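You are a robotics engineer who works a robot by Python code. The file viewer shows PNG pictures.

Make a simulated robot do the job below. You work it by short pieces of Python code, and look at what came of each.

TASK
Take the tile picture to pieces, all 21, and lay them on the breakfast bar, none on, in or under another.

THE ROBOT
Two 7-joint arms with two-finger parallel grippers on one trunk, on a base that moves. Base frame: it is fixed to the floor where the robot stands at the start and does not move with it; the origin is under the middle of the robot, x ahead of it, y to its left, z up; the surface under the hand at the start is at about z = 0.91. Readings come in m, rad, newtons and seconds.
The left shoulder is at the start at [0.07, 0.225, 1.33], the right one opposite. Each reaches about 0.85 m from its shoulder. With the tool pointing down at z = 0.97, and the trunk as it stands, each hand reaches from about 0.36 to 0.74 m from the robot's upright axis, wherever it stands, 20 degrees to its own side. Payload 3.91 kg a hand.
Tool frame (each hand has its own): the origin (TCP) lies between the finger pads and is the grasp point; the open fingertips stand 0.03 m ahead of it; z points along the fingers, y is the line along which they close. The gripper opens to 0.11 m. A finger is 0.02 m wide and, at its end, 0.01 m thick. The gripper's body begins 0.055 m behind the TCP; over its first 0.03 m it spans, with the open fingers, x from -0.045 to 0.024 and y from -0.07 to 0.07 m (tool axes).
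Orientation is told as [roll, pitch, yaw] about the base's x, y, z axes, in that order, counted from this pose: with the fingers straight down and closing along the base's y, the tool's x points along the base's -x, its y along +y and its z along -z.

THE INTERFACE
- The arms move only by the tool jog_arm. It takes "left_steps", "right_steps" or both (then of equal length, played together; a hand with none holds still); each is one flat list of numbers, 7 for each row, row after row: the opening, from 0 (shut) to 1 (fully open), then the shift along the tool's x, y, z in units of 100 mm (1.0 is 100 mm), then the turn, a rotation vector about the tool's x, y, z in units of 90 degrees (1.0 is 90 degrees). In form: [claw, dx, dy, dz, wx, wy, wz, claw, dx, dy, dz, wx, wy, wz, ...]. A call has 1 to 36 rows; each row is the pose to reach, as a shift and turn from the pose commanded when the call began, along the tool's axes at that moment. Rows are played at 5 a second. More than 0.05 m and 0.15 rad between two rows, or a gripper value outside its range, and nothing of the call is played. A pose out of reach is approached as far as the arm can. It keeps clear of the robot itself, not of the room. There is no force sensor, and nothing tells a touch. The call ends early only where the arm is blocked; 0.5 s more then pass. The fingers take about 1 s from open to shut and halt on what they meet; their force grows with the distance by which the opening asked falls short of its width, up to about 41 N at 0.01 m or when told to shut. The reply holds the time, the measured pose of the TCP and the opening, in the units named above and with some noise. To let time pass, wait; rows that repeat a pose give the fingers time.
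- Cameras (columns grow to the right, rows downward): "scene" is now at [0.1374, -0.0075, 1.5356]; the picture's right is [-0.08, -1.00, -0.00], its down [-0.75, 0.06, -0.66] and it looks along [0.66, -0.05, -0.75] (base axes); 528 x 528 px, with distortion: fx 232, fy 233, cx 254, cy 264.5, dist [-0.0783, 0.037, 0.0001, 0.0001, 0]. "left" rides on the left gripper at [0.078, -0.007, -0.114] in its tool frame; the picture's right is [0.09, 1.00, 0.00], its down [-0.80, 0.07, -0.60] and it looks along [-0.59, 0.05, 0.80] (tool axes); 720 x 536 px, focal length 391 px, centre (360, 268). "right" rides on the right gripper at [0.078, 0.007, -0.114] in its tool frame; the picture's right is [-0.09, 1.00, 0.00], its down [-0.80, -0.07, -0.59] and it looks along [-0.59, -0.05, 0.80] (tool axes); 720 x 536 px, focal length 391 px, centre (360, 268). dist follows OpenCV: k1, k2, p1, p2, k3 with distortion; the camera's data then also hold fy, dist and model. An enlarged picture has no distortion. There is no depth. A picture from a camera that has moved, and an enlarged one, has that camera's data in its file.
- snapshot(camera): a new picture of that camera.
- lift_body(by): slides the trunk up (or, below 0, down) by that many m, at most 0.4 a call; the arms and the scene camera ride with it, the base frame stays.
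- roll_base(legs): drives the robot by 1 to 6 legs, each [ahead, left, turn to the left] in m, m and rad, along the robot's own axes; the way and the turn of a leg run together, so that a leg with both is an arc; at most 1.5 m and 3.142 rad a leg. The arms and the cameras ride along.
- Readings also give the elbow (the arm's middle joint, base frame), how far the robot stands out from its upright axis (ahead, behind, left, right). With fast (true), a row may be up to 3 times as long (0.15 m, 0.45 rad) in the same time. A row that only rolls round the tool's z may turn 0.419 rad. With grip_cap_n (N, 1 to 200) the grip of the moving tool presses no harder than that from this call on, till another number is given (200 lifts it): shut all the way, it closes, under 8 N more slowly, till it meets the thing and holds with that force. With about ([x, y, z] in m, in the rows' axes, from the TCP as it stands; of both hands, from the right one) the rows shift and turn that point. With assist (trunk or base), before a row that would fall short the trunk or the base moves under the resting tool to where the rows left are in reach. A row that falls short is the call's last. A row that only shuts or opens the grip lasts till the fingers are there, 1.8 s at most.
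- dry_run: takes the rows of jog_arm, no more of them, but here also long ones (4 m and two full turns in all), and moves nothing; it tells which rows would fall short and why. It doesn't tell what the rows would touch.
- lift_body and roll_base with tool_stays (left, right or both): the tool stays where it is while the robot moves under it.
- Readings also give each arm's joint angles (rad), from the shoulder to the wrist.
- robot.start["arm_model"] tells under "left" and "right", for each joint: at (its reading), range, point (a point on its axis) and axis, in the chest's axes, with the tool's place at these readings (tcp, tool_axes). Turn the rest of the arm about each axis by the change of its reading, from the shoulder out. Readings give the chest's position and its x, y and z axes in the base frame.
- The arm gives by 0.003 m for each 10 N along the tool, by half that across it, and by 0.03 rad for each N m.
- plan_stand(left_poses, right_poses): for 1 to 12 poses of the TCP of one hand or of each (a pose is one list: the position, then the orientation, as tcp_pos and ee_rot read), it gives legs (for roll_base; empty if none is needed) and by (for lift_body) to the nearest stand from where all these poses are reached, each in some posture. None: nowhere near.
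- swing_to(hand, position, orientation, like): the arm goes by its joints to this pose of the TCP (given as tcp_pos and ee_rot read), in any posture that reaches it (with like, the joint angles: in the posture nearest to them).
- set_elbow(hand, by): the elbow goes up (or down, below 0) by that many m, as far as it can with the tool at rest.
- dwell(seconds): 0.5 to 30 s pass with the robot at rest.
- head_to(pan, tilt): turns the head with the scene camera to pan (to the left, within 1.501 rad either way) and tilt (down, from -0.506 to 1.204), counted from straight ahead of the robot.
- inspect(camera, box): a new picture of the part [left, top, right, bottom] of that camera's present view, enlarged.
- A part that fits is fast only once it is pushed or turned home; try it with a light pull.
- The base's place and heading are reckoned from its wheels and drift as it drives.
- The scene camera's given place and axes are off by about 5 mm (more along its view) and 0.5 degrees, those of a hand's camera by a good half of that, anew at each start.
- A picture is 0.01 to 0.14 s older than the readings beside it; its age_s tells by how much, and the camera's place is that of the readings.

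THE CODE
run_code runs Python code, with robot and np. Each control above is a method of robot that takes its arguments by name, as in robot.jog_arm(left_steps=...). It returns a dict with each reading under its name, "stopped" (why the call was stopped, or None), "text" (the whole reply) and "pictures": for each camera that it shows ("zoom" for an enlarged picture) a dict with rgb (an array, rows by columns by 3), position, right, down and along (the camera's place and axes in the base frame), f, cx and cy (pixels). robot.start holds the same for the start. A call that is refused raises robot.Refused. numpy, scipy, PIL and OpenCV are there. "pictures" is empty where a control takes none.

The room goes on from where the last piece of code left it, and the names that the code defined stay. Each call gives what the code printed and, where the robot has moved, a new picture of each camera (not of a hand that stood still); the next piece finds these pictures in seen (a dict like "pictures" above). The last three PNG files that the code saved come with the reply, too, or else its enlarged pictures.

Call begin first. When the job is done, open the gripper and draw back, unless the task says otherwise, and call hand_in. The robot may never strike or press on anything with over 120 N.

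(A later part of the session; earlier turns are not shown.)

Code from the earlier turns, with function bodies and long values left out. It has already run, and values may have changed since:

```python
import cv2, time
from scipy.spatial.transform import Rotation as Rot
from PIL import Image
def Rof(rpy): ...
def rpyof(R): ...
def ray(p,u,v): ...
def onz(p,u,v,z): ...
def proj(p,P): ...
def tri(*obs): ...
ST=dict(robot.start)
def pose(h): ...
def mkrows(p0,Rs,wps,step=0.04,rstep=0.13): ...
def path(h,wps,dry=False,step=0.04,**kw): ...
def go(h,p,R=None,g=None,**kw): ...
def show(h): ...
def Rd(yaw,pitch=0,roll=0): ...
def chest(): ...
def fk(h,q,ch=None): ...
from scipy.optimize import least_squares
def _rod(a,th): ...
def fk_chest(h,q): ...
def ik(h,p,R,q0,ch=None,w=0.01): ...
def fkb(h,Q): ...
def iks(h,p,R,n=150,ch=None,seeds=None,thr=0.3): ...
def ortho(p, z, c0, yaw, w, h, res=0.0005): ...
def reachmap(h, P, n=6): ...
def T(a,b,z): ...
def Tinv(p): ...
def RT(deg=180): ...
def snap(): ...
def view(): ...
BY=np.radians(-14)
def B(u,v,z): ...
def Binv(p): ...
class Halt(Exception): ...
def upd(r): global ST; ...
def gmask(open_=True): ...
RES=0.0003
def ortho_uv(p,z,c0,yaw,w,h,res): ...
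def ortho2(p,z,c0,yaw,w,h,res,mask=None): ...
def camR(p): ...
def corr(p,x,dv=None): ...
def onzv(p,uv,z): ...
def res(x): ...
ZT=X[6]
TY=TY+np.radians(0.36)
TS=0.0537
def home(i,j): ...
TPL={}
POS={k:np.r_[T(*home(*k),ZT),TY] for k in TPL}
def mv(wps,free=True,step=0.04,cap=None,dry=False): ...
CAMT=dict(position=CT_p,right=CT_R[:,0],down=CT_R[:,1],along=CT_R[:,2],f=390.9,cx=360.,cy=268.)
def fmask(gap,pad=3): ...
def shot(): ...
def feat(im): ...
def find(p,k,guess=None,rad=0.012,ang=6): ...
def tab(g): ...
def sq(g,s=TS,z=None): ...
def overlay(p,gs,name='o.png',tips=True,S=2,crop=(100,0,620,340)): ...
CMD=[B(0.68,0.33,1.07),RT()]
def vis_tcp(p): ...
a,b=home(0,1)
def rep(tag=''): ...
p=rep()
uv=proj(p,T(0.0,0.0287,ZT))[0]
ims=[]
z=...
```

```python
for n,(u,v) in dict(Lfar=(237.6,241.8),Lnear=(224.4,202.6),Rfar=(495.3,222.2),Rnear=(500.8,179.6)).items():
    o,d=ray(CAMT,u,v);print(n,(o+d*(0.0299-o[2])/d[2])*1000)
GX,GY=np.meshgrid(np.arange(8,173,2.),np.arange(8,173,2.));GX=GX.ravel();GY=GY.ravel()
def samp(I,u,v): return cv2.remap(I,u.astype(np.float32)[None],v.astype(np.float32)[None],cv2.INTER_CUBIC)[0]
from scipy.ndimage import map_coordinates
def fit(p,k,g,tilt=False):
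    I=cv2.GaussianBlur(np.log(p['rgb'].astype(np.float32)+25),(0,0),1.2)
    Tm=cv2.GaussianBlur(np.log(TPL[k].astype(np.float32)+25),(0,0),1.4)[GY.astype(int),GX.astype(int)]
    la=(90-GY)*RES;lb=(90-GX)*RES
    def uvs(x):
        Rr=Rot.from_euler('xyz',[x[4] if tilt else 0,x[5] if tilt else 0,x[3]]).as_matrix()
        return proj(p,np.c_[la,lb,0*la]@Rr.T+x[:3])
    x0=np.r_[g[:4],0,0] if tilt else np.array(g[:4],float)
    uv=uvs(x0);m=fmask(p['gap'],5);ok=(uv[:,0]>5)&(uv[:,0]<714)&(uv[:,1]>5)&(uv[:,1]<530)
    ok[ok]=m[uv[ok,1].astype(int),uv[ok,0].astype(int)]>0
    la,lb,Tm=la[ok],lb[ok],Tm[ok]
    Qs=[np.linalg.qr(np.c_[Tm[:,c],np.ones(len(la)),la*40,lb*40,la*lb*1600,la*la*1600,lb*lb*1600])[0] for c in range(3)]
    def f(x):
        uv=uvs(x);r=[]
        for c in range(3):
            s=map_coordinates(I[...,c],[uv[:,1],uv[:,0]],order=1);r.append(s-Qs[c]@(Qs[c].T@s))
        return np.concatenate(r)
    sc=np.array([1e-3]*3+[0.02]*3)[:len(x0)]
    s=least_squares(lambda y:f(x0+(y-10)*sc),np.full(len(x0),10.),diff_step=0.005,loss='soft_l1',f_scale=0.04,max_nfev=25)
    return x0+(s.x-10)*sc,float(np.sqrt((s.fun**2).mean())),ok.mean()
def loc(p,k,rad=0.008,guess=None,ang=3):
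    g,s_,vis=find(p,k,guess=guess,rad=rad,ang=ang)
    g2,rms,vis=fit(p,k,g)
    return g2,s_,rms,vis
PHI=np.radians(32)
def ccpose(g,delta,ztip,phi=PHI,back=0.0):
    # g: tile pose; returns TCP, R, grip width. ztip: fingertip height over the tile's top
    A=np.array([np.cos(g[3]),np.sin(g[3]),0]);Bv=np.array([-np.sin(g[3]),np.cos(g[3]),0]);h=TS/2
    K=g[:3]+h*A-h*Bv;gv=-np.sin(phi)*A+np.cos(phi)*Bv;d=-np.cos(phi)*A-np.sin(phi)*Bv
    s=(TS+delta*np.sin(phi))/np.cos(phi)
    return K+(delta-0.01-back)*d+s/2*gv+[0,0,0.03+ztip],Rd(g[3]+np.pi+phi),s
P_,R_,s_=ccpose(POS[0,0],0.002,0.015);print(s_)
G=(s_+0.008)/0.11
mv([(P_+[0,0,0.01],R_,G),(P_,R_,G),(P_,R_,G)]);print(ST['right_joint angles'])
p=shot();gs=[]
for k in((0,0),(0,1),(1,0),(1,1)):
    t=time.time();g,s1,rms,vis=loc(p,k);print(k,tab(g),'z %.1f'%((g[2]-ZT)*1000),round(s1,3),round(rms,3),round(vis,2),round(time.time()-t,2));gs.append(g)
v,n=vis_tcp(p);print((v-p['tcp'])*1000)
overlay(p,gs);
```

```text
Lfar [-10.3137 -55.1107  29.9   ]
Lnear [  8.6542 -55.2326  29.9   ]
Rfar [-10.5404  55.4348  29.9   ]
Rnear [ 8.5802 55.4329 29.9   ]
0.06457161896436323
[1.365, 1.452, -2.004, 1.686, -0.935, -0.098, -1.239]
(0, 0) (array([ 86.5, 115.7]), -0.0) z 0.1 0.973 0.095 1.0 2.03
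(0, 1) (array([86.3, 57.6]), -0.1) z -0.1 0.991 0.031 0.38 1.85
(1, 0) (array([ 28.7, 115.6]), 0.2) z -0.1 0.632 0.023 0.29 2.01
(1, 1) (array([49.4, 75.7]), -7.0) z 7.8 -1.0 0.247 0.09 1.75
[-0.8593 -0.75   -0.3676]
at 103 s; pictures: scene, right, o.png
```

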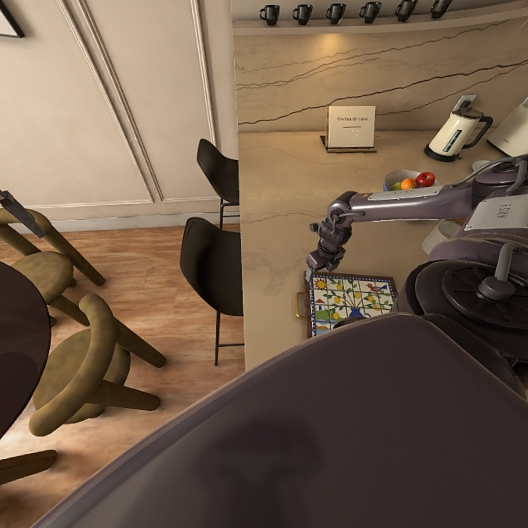

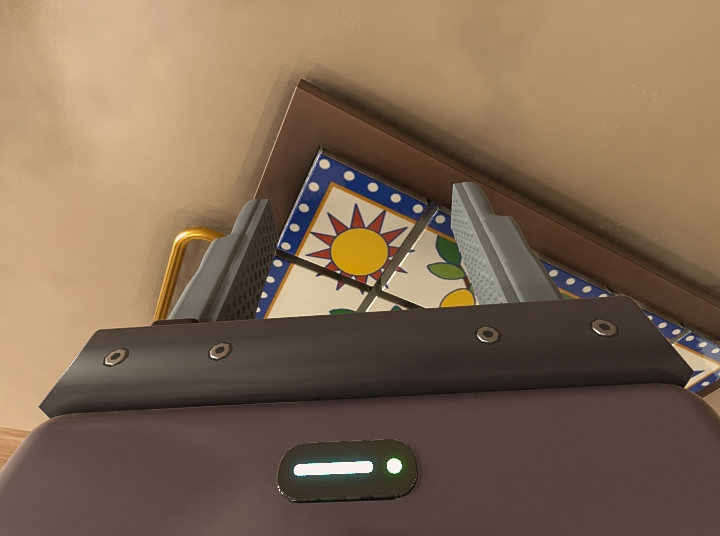

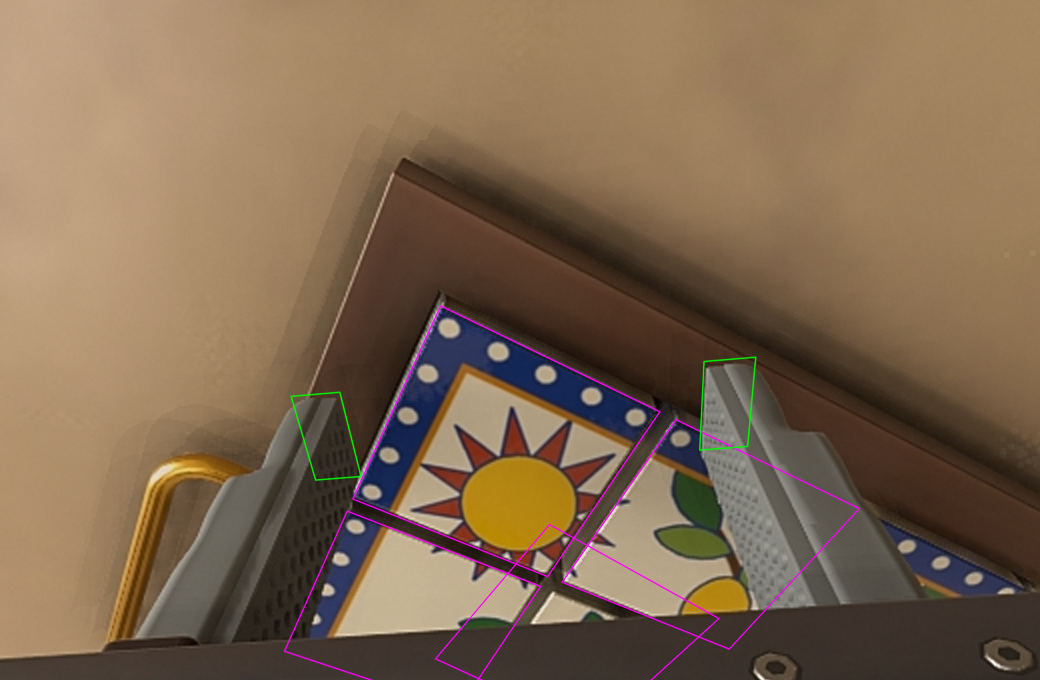

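```python
XF=0.0104
def ccpose(g,delta,ztip,phi=PHI,back=0.0):
    A=np.array([np.cos(g[3]),np.sin(g[3]),0]);Bv=np.array([-np.sin(g[3]),np.cos(g[3]),0]);h=TS/2
    K=g[:3]+h*A-h*Bv;gv=-np.sin(phi)*A+np.cos(phi)*Bv;d=-np.cos(phi)*A-np.sin(phi)*Bv
    s=(TS+delta*np.sin(phi))/np.cos(phi)
    return K+(delta-XF-back)*d+s/2*gv+[0,0,0.03+ztip],Rd(g[3]+np.pi+phi),s
def relstate(p,g):
    # overlap of front edge past the corner, right pad clearance, left clearance, tip height (mm)
    c=(sq(g)-p['tcp'])@p['R']   # corners in tool frame: far-left, far-right, near-right, near-left
    K=c[1];t=(-XF-c[0][0])/(c[3][0]-c[0][0]);L=c[0]+t*(c[3]-c[0])
    return dict(ov=(K[0]+XF)*1000,cr=(p['gap']/2-K[1])*1000,cl=(p['gap']/2+L[1])*1000,zr=(K[2]-0.03)*1000,zl=(L[2]-0.03)*1000)
def fmt(d): return ' '.join('%s %.1f'%kv for kv in d.items())
k=(0,0);g=gs[0]
def servo(k,g,p,tgt,G,free=True,step=0.04):
    P_,R_=tgt[:2]
    mv([(CMD[0]+P_-p['tcp'],R_@p['R'].T@CMD[1],G,step)],free=False)
    p=shot();g,s1,rms,vis=loc(p,k,guess=g,rad=0.005,ang=0)
    print(fmt(relstate(p,g)),'|',tab(g),'z %.1f'%((g[2]-ZT)*1000),round(s1,2),round(vis,2),'cmd-tcp',((CMD[0]-p['tcp'])@p['R']*1000).round(1),'gap',p['gap'])
    return p,g
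print(fmt(relstate(p,g)))
p,g=servo(k,g,p,ccpose(g,0.002,0.003,back=0.003),G)
p,g=servo(k,g,p,ccpose(g,0.002,-0.004,back=0.003),G)
overlay(p,[g]);
```

```text
ov 2.3 cr 6.3 cl 1.4 zr 14.8 zl 14.7
ov -0.3 cr 2.3 cl 7.1 zr 2.6 zl 2.4 | (array([ 86.2, 114.8]), -0.1) z -0.7 0.95 0.98 cmd-tcp [ 1.  -0.1 -1.2] gap 0.0726
ov 0.4 cr 4.5 cl 4.5 zr -2.3 zl -2.5 | (array([ 87.3, 115.8]), -0.1) z -0.4 0.94 0.96 cmd-tcp [ 1.  -0.2  0.7] gap 0.0726
at 105 s; pictures: scene, right, o.png
```

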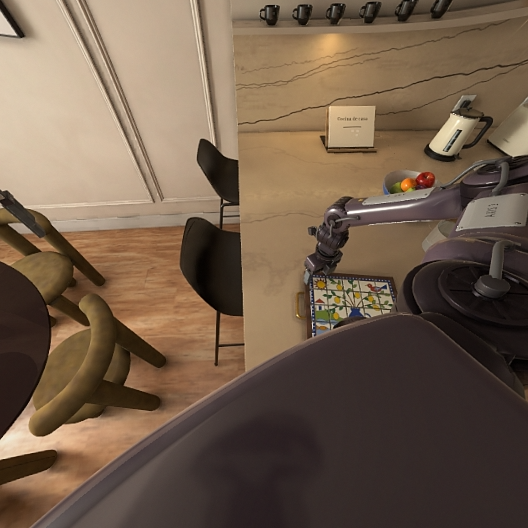

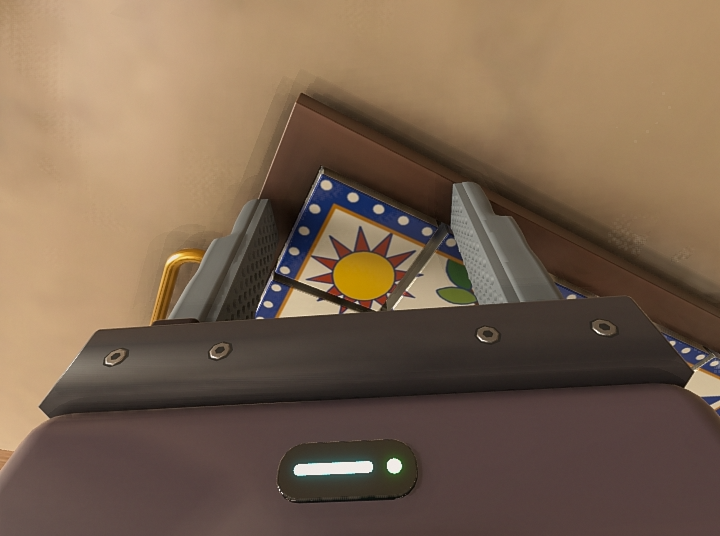

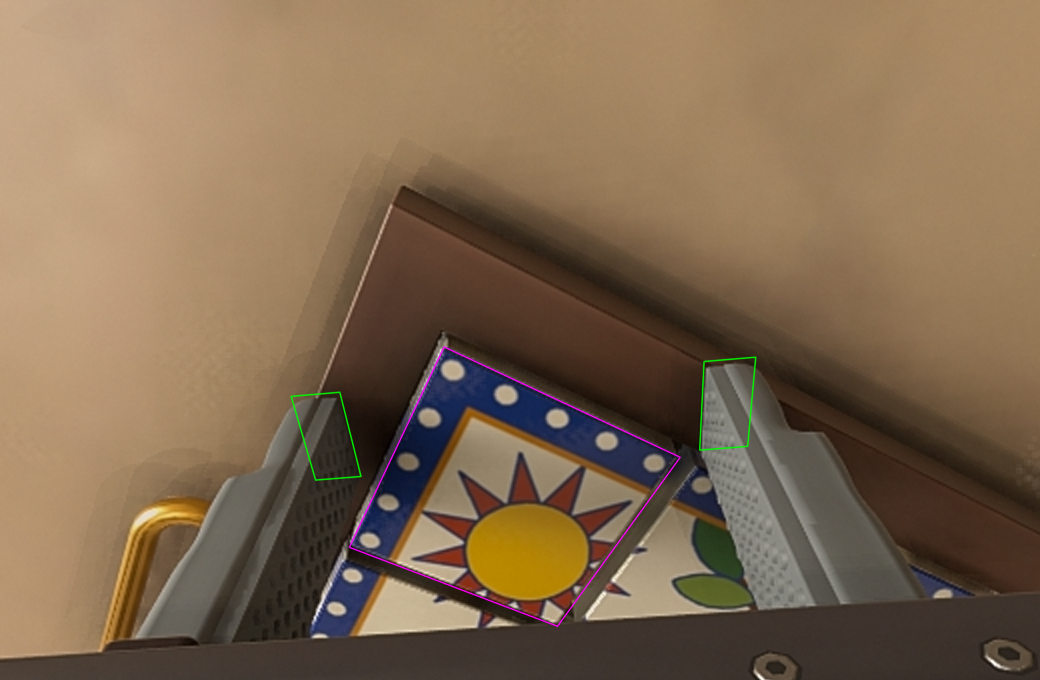

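```python
G2=(s_+0.004)/0.11
p,g=servo(k,g,p,ccpose(g,0.001,-0.005),G2)
p,g=servo(k,g,p,ccpose(g,0.003,-0.005),G2)
p,g=servo(k,g,p,ccpose(g,0.003,-0.005),G2)
overlay(p,[g]);
z=robot.inspect(camera='right',box=[400,185,500,260])['pictures']['zoom']
Image.fromarray(z['rgb']).save('a.png')
```

```text
ov 0.8 cr 1.9 cl 3.2 zr -4.6 zl -4.2 | (array([ 86.5, 116.2]), -0.0) z -2.0 0.93 0.94 cmd-tcp [ 1.3  1.  -0.2] gap 0.0688
ov 2.4 cr 2.0 cl 2.1 zr -4.5 zl -4.5 | (array([ 87.2, 115.4]), -0.1) z -1.1 0.93 0.96 cmd-tcp [ 0.3 -0.3  1.2] gap 0.0688
ov 2.4 cr 2.0 cl 1.7 zr -4.2 zl -4.5 | (array([ 86.7, 116.2]), -0.0) z -0.9 0.93 0.95 cmd-tcp [0.1 0.5 2. ] gap 0.0688
at 107 s; pictures: scene, right, o.png, a.png
```

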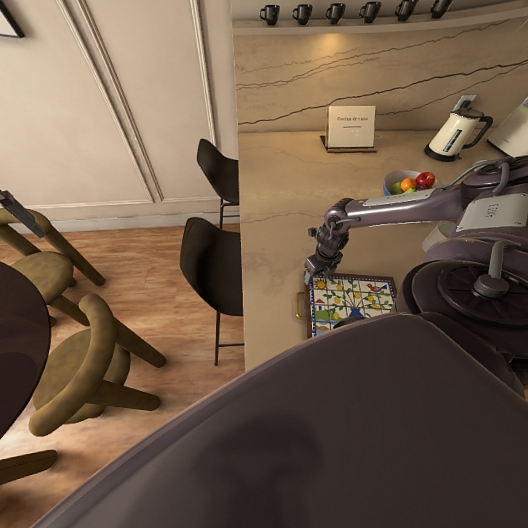

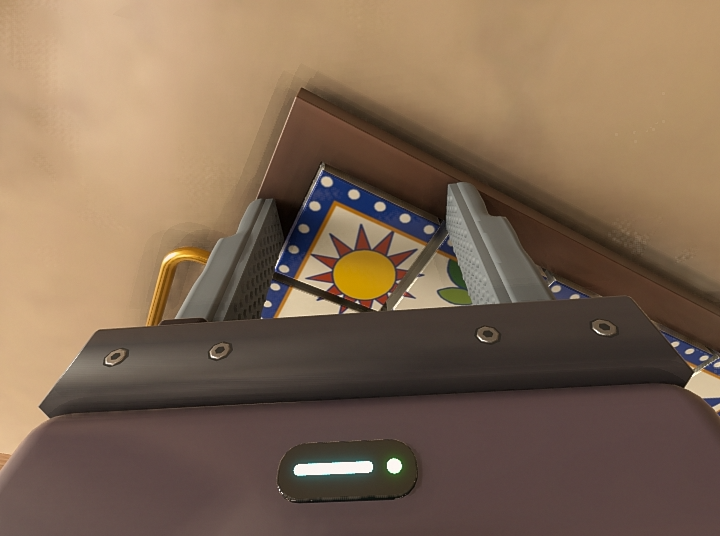

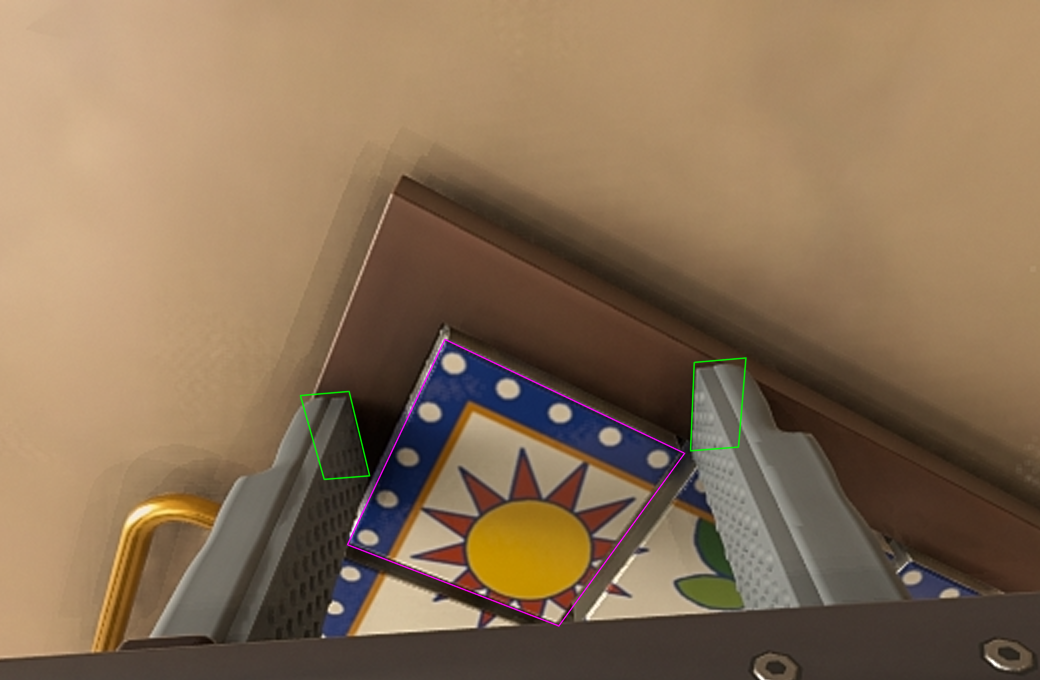

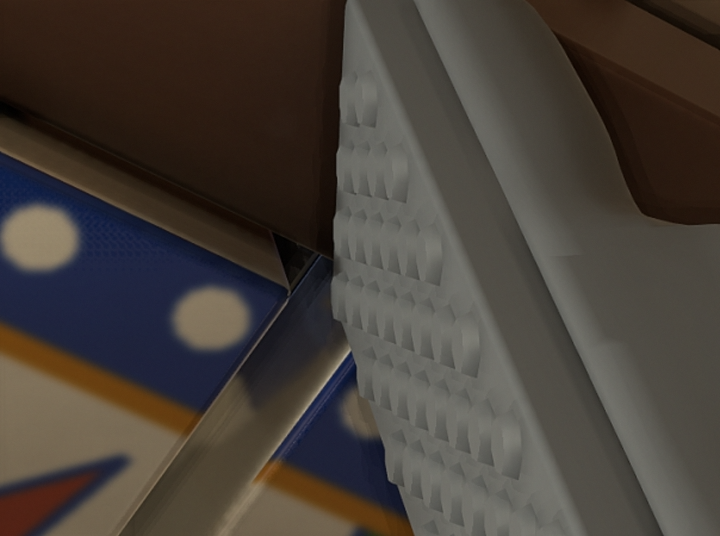

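```python
def look(k,g,tag=''):
    p=shot();g,s1,vis=find(p,k,guess=g,rad=0.005,ang=3);g6,rms,vis=fit(p,k,g,tilt=True);g=g6[:4]
    print(tag,fmt(relstate(p,g)),'|',tab(g),'z %.1f'%((g[2]-ZT)*1000),'tilt',np.degrees(g6[4:]).round(1),round(s1,2),round(vis,2),'cmd-tcp',((CMD[0]-p['tcp'])@p['R']*1000).round(1),'gap',p['gap'])
    return p,g
mv([(CMD[0]+[0,0,0.0005],CMD[1],G2)],free=False)
mv([(CMD[0],CMD[1],0.0)],free=False,cap=10)
p,g=look(k,g,'shut')
if p['gap']>0.060:
    mv([(CMD[0]+[0,0,0.004],CMD[1],0.0,0.002)],free=False)
    p,g=look(k,g,'lift')
overlay(p,[g]);
```

```text
shut ov 2.4 cr -0.3 cl 0.4 zr -3.9 zl -3.9 | (array([ 86.7, 115.6]), 0.1) z -1.8 tilt [0.2 0.2] 0.93 0.95 cmd-tcp [0.3 0.5 1.1] gap 0.0652
lift ov 2.0 cr -0.3 cl 0.6 zr -3.1 zl -3.1 | (array([ 85.5, 114.3]), 0.4) z 1.9 tilt [ 2.1 -2.6] 0.92 0.96 cmd-tcp [ 1.4 -0.1  1.6] gap 0.0649
at 110 s; pictures: scene, right, o.png
```

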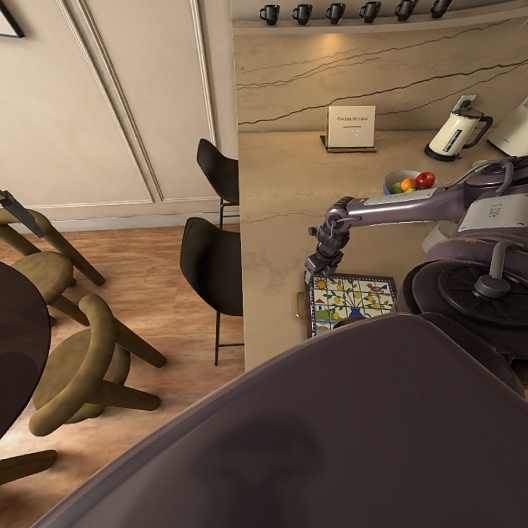

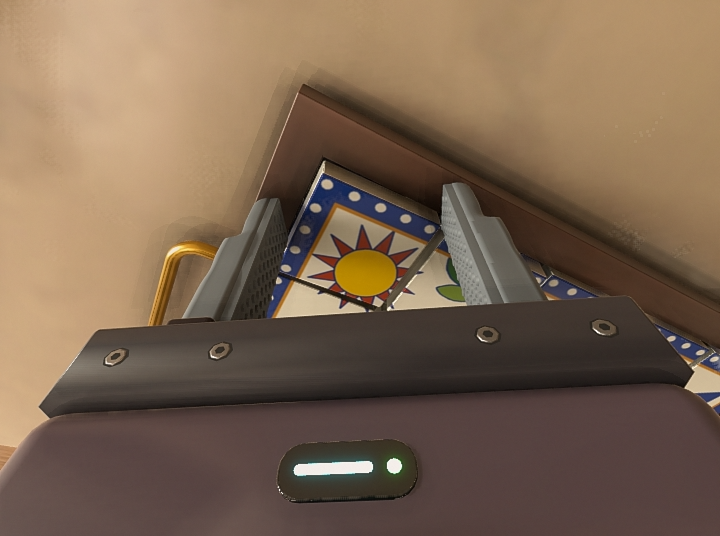

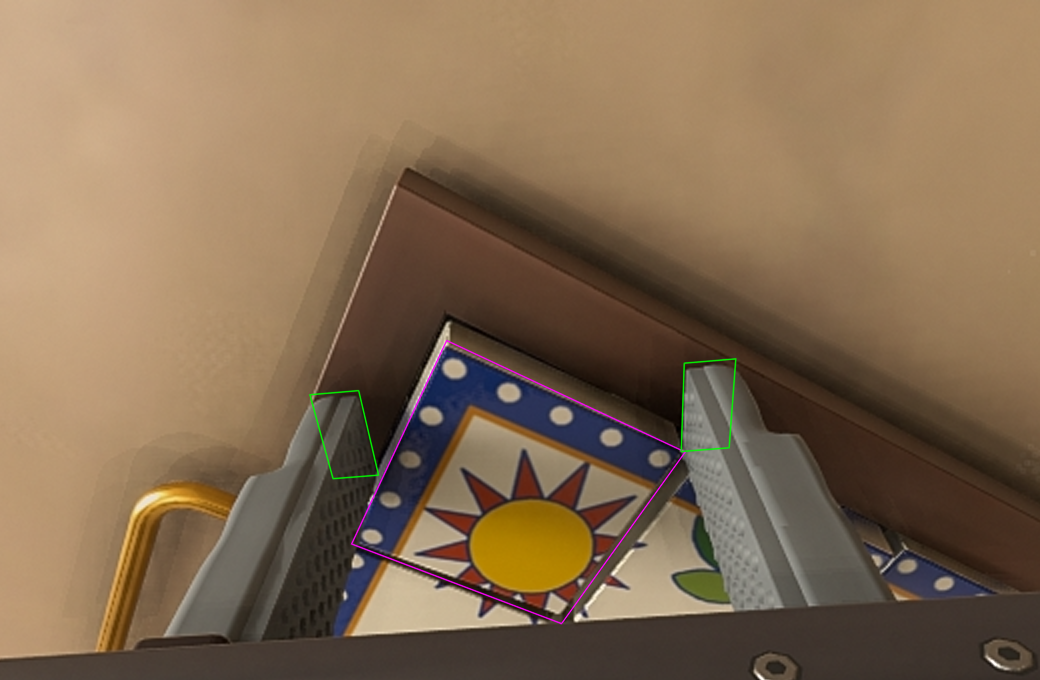

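```python
mv([(CMD[0],CMD[1],0.0)],free=False,cap=20)
p,g=look(k,g,'20N')
if p['gap']>0.060:
    mv([(CMD[0]+[0,0,0.004],CMD[1],0.0,0.002)],free=False)
    g[2]+=0.003
    p,g=look(k,g,'lift')
overlay(p,[g]);
```

```text
20N ov 2.1 cr -0.7 cl 0.2 zr -3.1 zl -3.0 | (array([ 85.2, 114.4]), 0.9) z 1.9 tilt [ 2.1 -2.7] 0.91 0.94 cmd-tcp [ 1.3 -0.   1.6] gap 0.0637
lift ov 1.9 cr -0.6 cl 0.4 zr -2.4 zl -2.1 | (array([ 85.3, 115. ]), 2.0) z 4.1 tilt [ 4.8 -6.9] 0.81 0.94 cmd-tcp [-0.   0.1  0.7] gap 0.063
at 111 s; pictures: scene, right, o.png
```

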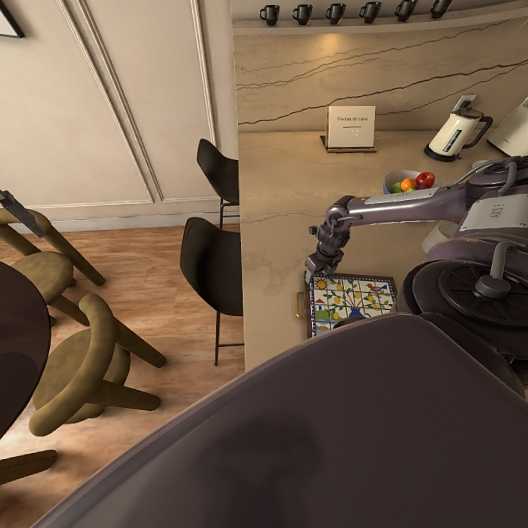

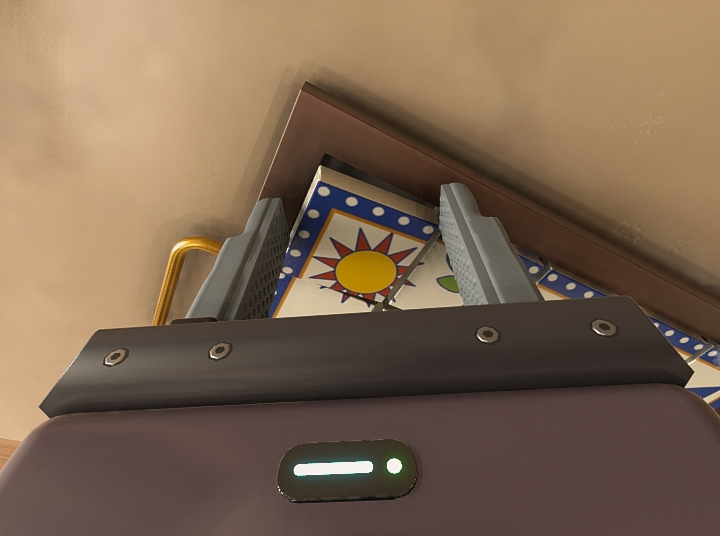

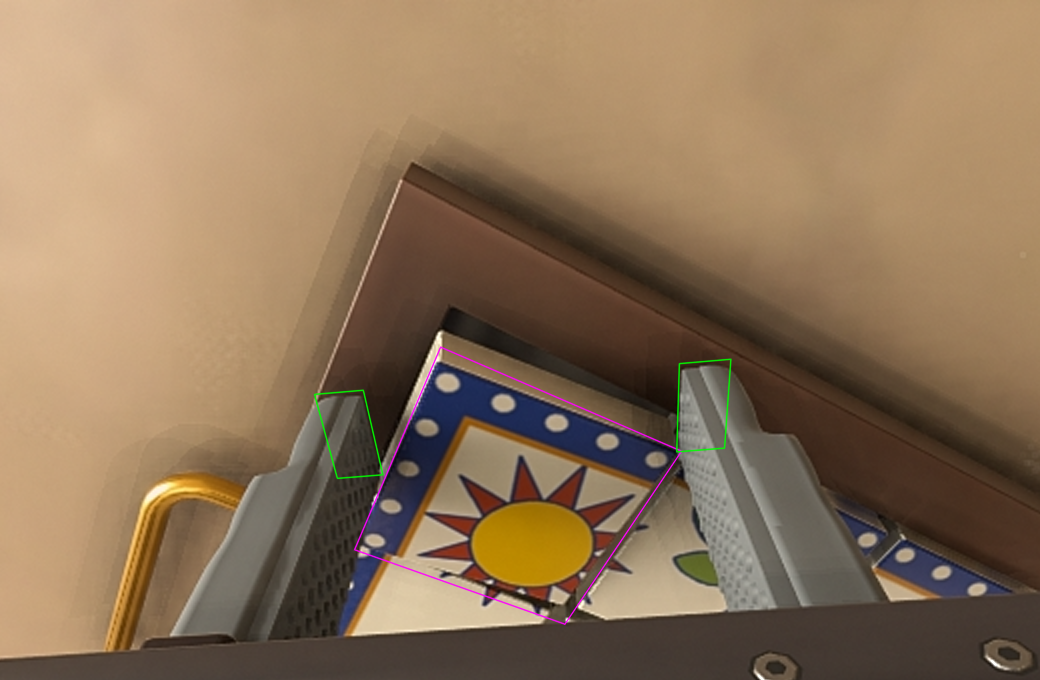

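```python
Av=np.array([np.cos(TY),np.sin(TY),0]);Bv=np.array([-np.sin(TY),np.cos(TY),0]);Zv=np.array([0,0,1.])
mv([(CMD[0]+0.0015*Zv+0.002*Av+0.002*Bv,CMD[1],0.0,0.004),(CMD[0]+0.0015*Zv+0.004*Av+0.016*Bv,CMD[1],0.0,0.004)],free=False,cap=14)
g[:3]+=0.004*Av+0.016*Bv
p,g=look(k,g,'drawn')
overlay(p,[g],'a.png')
mv([(CMD[0]-0.0065*Zv,CMD[1],0.0,0.003)],free=False)
g[2]-=0.003
p,g=look(k,g,'down')
overlay(p,[g]);
```

```text
drawn ov 2.0 cr -0.6 cl 0.4 zr -2.7 zl -2.8 | (array([ 83.8, 129.2]), 8.4) z 6.7 tilt [ 3.6 -4.7] 0.86 0.9 cmd-tcp [1.5 1.  1.2] gap 0.0593
down ov 2.4 cr -0.4 cl 0.3 zr -4.3 zl -4.8 | (array([ 85.8, 129. ]), 8.8) z 4.9 tilt [ 0.4 -0.1] 0.92 0.88 cmd-tcp [ 0.1 -0.1  4.1] gap 0.0594
at 114 s; pictures: scene, right, a.png, o.png
```

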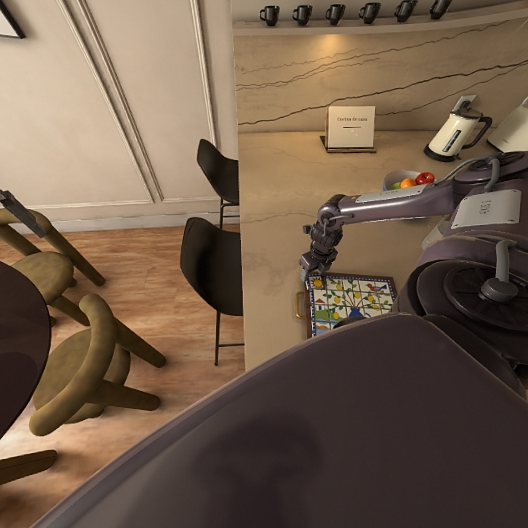

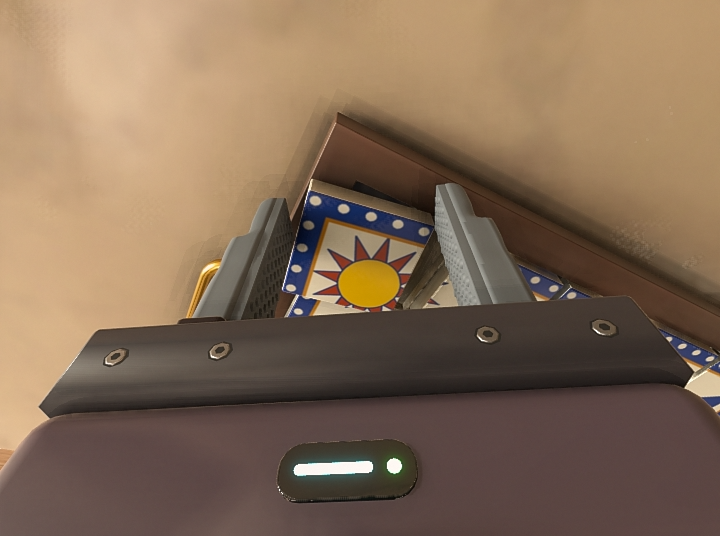

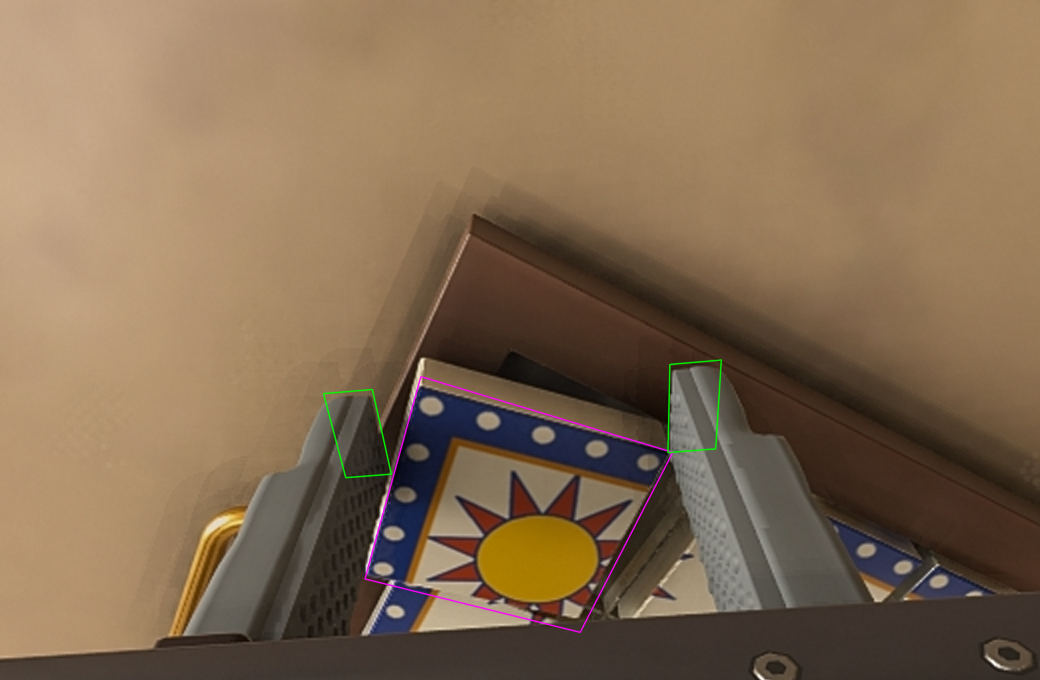

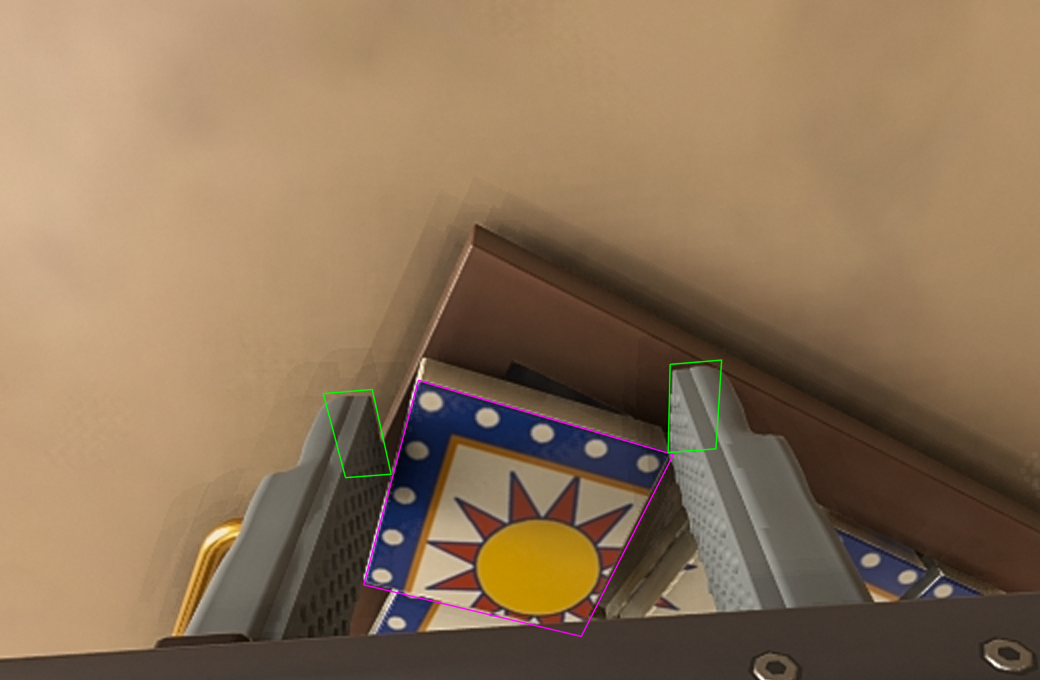

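```python
mv([(CMD[0]+0.003*Zv,CMD[1],0.0)],free=False)
mv([(CMD[0],CMD[1],0.064/0.11)],free=False)
mv([(CMD[0]+0.015*Zv,CMD[1],0.064/0.11,0.008)],free=False)
def npose(g,ztip,q=0): return g[:3]+[0,0,0.03+ztip],Rd(g[3]+np.pi+q*np.pi/2)
def nstate(p,g,q=0):
    c=(g[:3]-p['tcp'])@p['R'];dy=(g[3]+np.pi+q*np.pi/2-rpyof(p['R'])[2]+np.pi)%(2*np.pi)-np.pi
    return dict(x=c[0]*1000,y=c[1]*1000,ztip=(c[2]-0.03)*1000,dyaw=np.degrees(dy))
def nlook(k,g,tag='',q=0,rad=0.006,ang=3):
    p=shot();g,s1,vis=find(p,k,guess=g,rad=rad,ang=ang);g6,rms,vis=fit(p,k,g,tilt=True);g=g6[:4]
    print(tag,fmt(nstate(p,g,q)),'|',tab(g),'z %.1f'%((g[2]-ZT)*1000),'tilt',np.degrees(g6[4:]).round(1),round(s1,2),round(vis,2),'cmd-tcp',((CMD[0]-p['tcp'])@p['R']*1000).round(1),'gap',p['gap'])
    p['score']=s1;p['tilt']=g6[4:]
    return p,g
def rel(p,tgt,G,step=0.04): return mv([(CMD[0]+tgt[0]-p['tcp'],tgt[1]@p['R'].T@CMD[1],G,step)],free=False)
GN=0.0605/0.11
mv([(*npose(g,0.010),GN)])
p,g=nlook(k,g,'hover')
overlay(p,[g],'a.png')
rel(p,npose(g,0.002),GN);p,g=nlook(k,g,'low')
rel(p,npose(g,-0.008),GN,0.005);p,g=nlook(k,g,'in')
overlay(p,[g]);
```

```text
hover x 1.4 y -1.7 ztip 8.1 dyaw 0.1 | (array([ 84.8, 130.6]), 8.9) z 5.5 tilt [ 0.3 -0. ] 0.95 1.0 cmd-tcp [ 2.  -0.  -1.2] gap 0.0601
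low x 0.2 y -0.3 ztip 2.7 dyaw 0.0 | (array([ 85.9, 130. ]), 8.8) z 7.5 tilt [ 0.1 -0. ] 0.93 1.0 cmd-tcp [ 1.3 -1.   1.4] gap 0.0601
in x -1.1 y 0.6 ztip -7.9 dyaw -0.3 | (array([ 85.1, 129.9]), 8.9) z 6.7 tilt [ 0. -0.] 0.93 1.0 cmd-tcp [ 0.9 -0.3  0.8] gap 0.0601
at 120 s; pictures: scene, right, a.png, o.png
```

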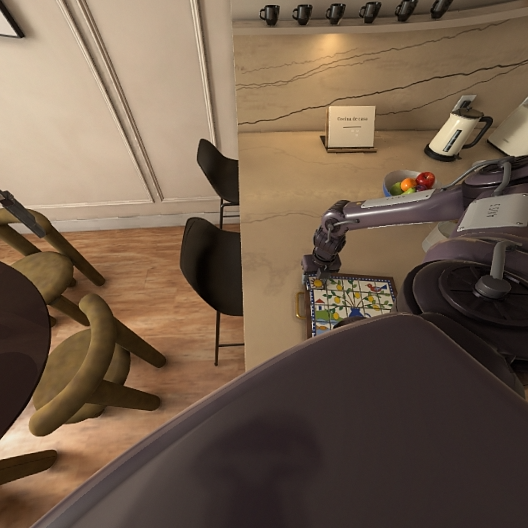

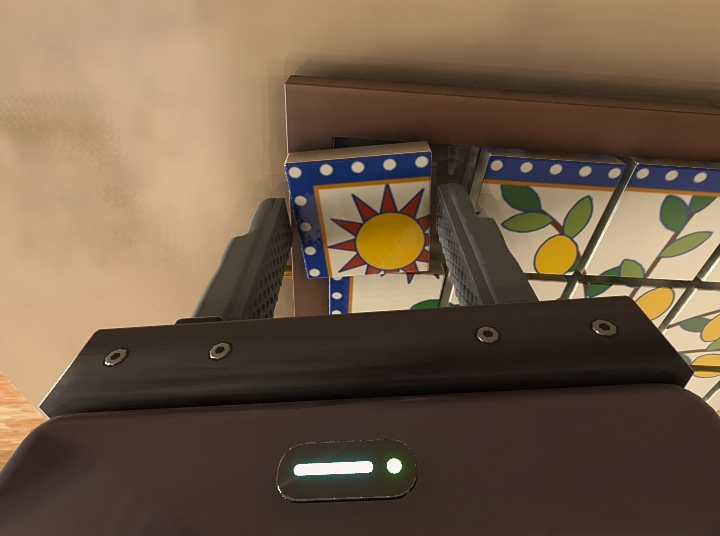

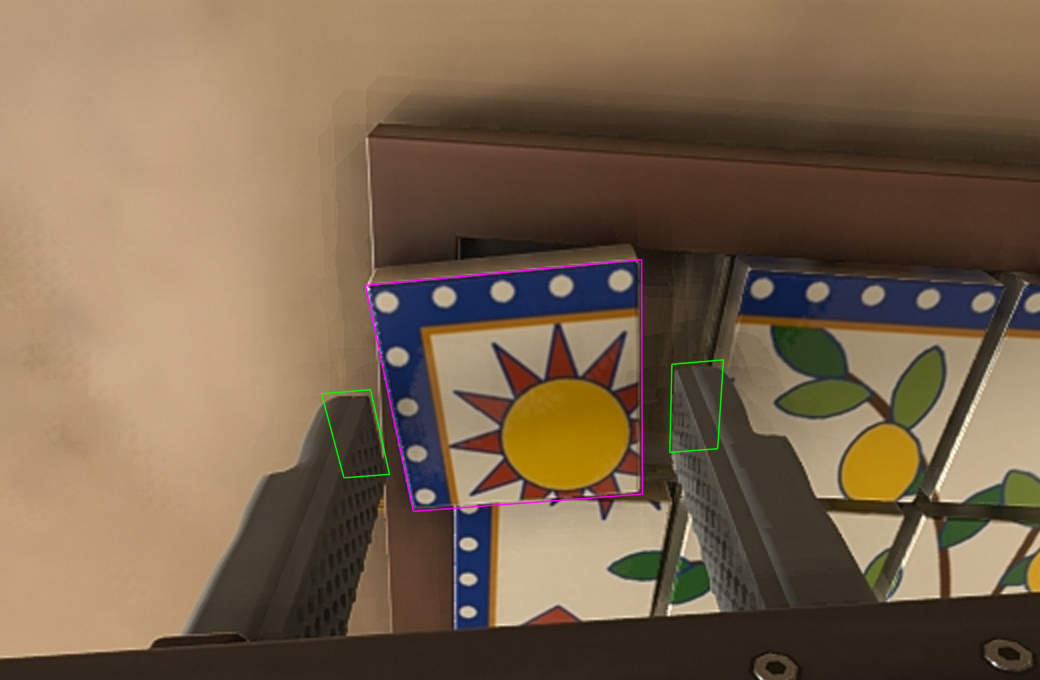

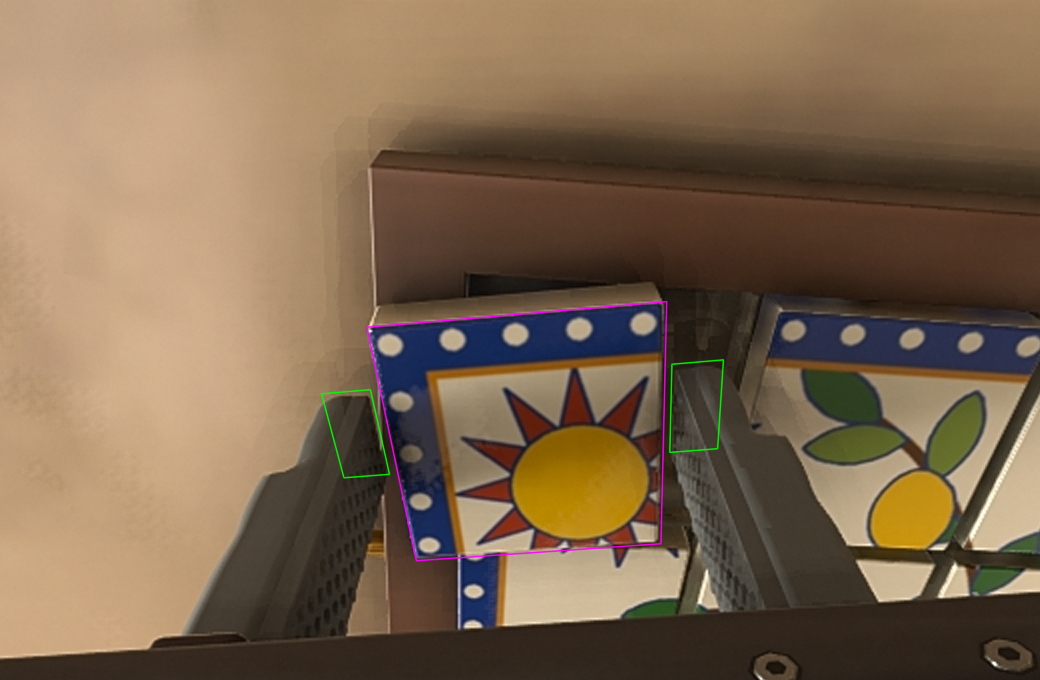

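```python
mv([(CMD[0],CMD[1],0.0)],free=False,cap=20);print(ST['right_finger_gap'])
mv([(CMD[0]+0.012*Zv,CMD[1],0.0,0.004),(CMD[0]+0.04*Zv,CMD[1],0.0,0.015)])
g[2]+=0.04
p,g=nlook(k,g,'up')
overlay(p,[g],'a.png')
PLACES=[(0.885,0.395-0.075*n,180) for n in range(5)]+[(0.817,0.395-0.075*n,180) for n in range(7)]+[(u,v,90) for u in(0.74,0.665,0.59,0.515) for v in(0.40,0.333)]
def RB(d): return Rd(BY+np.radians(d))
u,v,d=PLACES[0]
print(mv([(B(u,v,1.0),RB(d),0.0,0.03),(B(u,v,0.945),RB(d),0.0,0.01)],dry=True))
e=mv([(B(u,v,1.0),RB(d),0.0,0.03),(B(u,v,0.965),RB(d),0.0,0.01)]);print(e,ST['right_joint angles'],ST['right_finger_gap'])
```

```text
0.0534
up x -0.6 y 0.3 ztip -8.2 dyaw -0.2 | (array([ 84.3, 130. ]), 8.9) z 46.3 tilt [ 0.2 -0.2] 0.93 0.94 cmd-tcp [ 1.9 -0.2  0.2] gap 0.0533
every row is in reach
[0.0036 0.0016 0.0009] [1.311, 0.45, -2.044, 0.468, -1.059, 0.384, -0.843] 0.0533
at 125 s; pictures: scene, right, a.png
```

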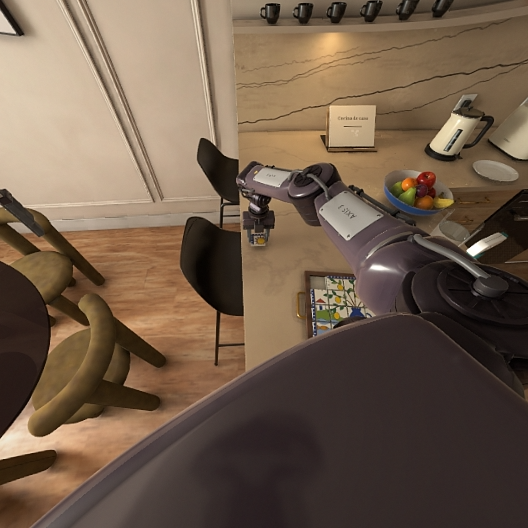

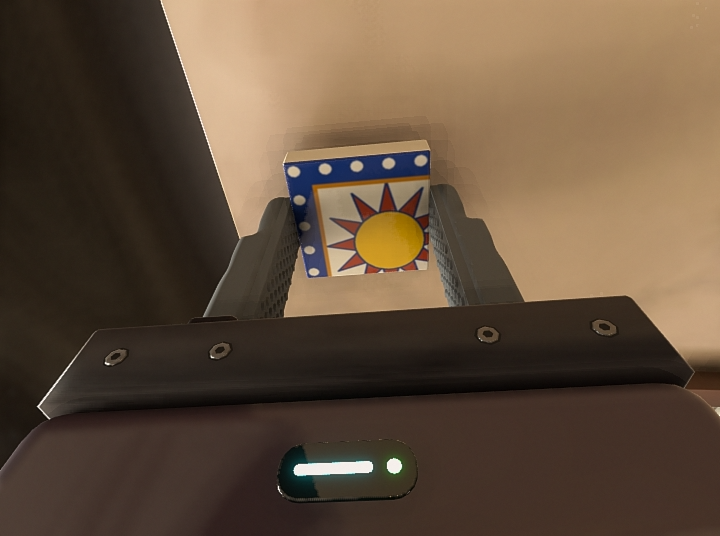

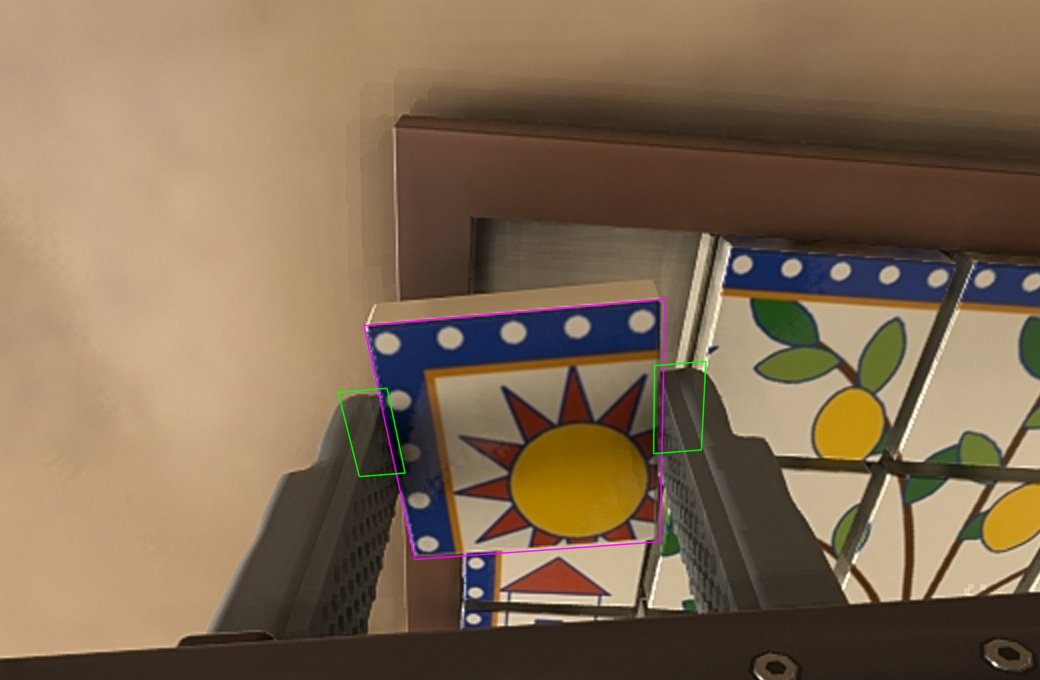

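```python
p=shot()
print('edge',[Binv(onz(p,uu,vv,0.914)) for uu,vv in((161,1),(236,234))],'tcp',Binv(p['tcp']))
z0=CMD[0][2]
for z in (0.955,0.952,0.950,0.948,0.946,0.944,0.942):
    e=mv([(np.r_[CMD[0][:2],z],CMD[1],0.0,0.004)],free=False);p=shot()
    print(z,ST['right_tcp_pos'][2],p['tcp'][2].round(4),(e*1000).round(1))
    if e[2]>0.004: break
```

```text
edge [array([0.9639, 0.4599]), array([0.8688, 0.46  ])] tcp [0.8873 0.3964]
0.955 0.9558 0.9558 [4.2 1.8 0.8]
0.952 0.9535 0.9521 [2.8 0.7 1.5]
0.95 0.9507 0.9509 [3.3 1.6 0.7]
0.948 0.949 0.9487 [3.5 1.2 1. ]
0.946 0.9469 0.947 [3.9 2.6 0.9]
0.944 0.9446 0.9447 [2.9 1.9 0.6]
0.942 0.9444 0.9445 [3.  1.9 2.4]
at 130 s; pictures: scene, right
```

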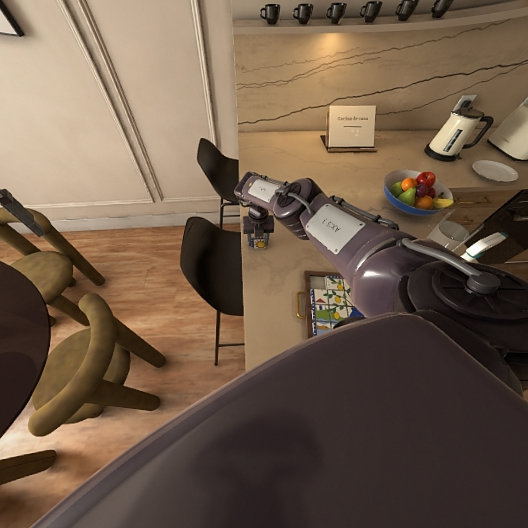

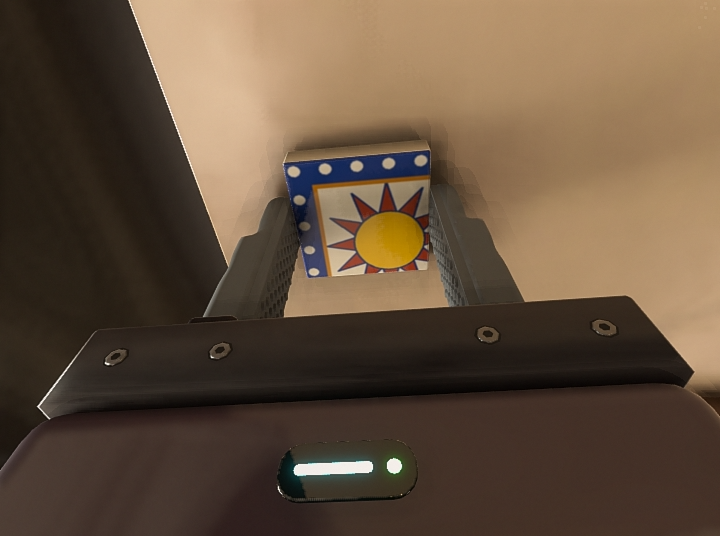

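```python
e=mv([(np.r_[CMD[0][:2],0.941],CMD[1],0.0,0.004)],free=False);print(ST['right_tcp_pos'],e)
mv([(np.r_[CMD[0][:2],0.9432],CMD[1],0.0,0.004)],free=False)
mv([(CMD[0],CMD[1],GN)],free=False)
gp=np.r_[B(u,v,0.9227)+[0.003,0.002,0],BY]
p,gp=nlook(k,gp,'released');print(gp)
mv([(CMD[0]+0.012*Zv,CMD[1],GN,0.006),(CMD[0]+0.045*Zv,CMD[1],GN,0.02)])
p,gp=nlook(k,gp,'above');print(gp,Binv(gp[:2]))
DONE={k:gp}
```

```text
[0.9583, 0.1715, 0.9443] [0.0031 0.0019 0.0033]
released x -1.4 y 0.4 ztip -9.5 dyaw -0.2 | (array([250.9, 339.1]), 7.5) z -12.2 tilt [-0. -0.] 0.93 1.0 cmd-tcp [-1.3  2.  -1.1] gap 0.0602
[ 0.9554  0.1712  0.9216 -0.247 ]
above x 1.9 y -1.9 ztip 37.0 dyaw -0.2 | (array([252.3, 338.5]), 7.5) z -11.8 tilt [ 0.1 -0. ] 0.98 1.0 cmd-tcp [ 0.8 -1.3  0.1] gap 0.0602
[ 0.9564  0.1701  0.922  -0.2464] [0.8868 0.3964]
at 134 s; pictures: scene, right
```

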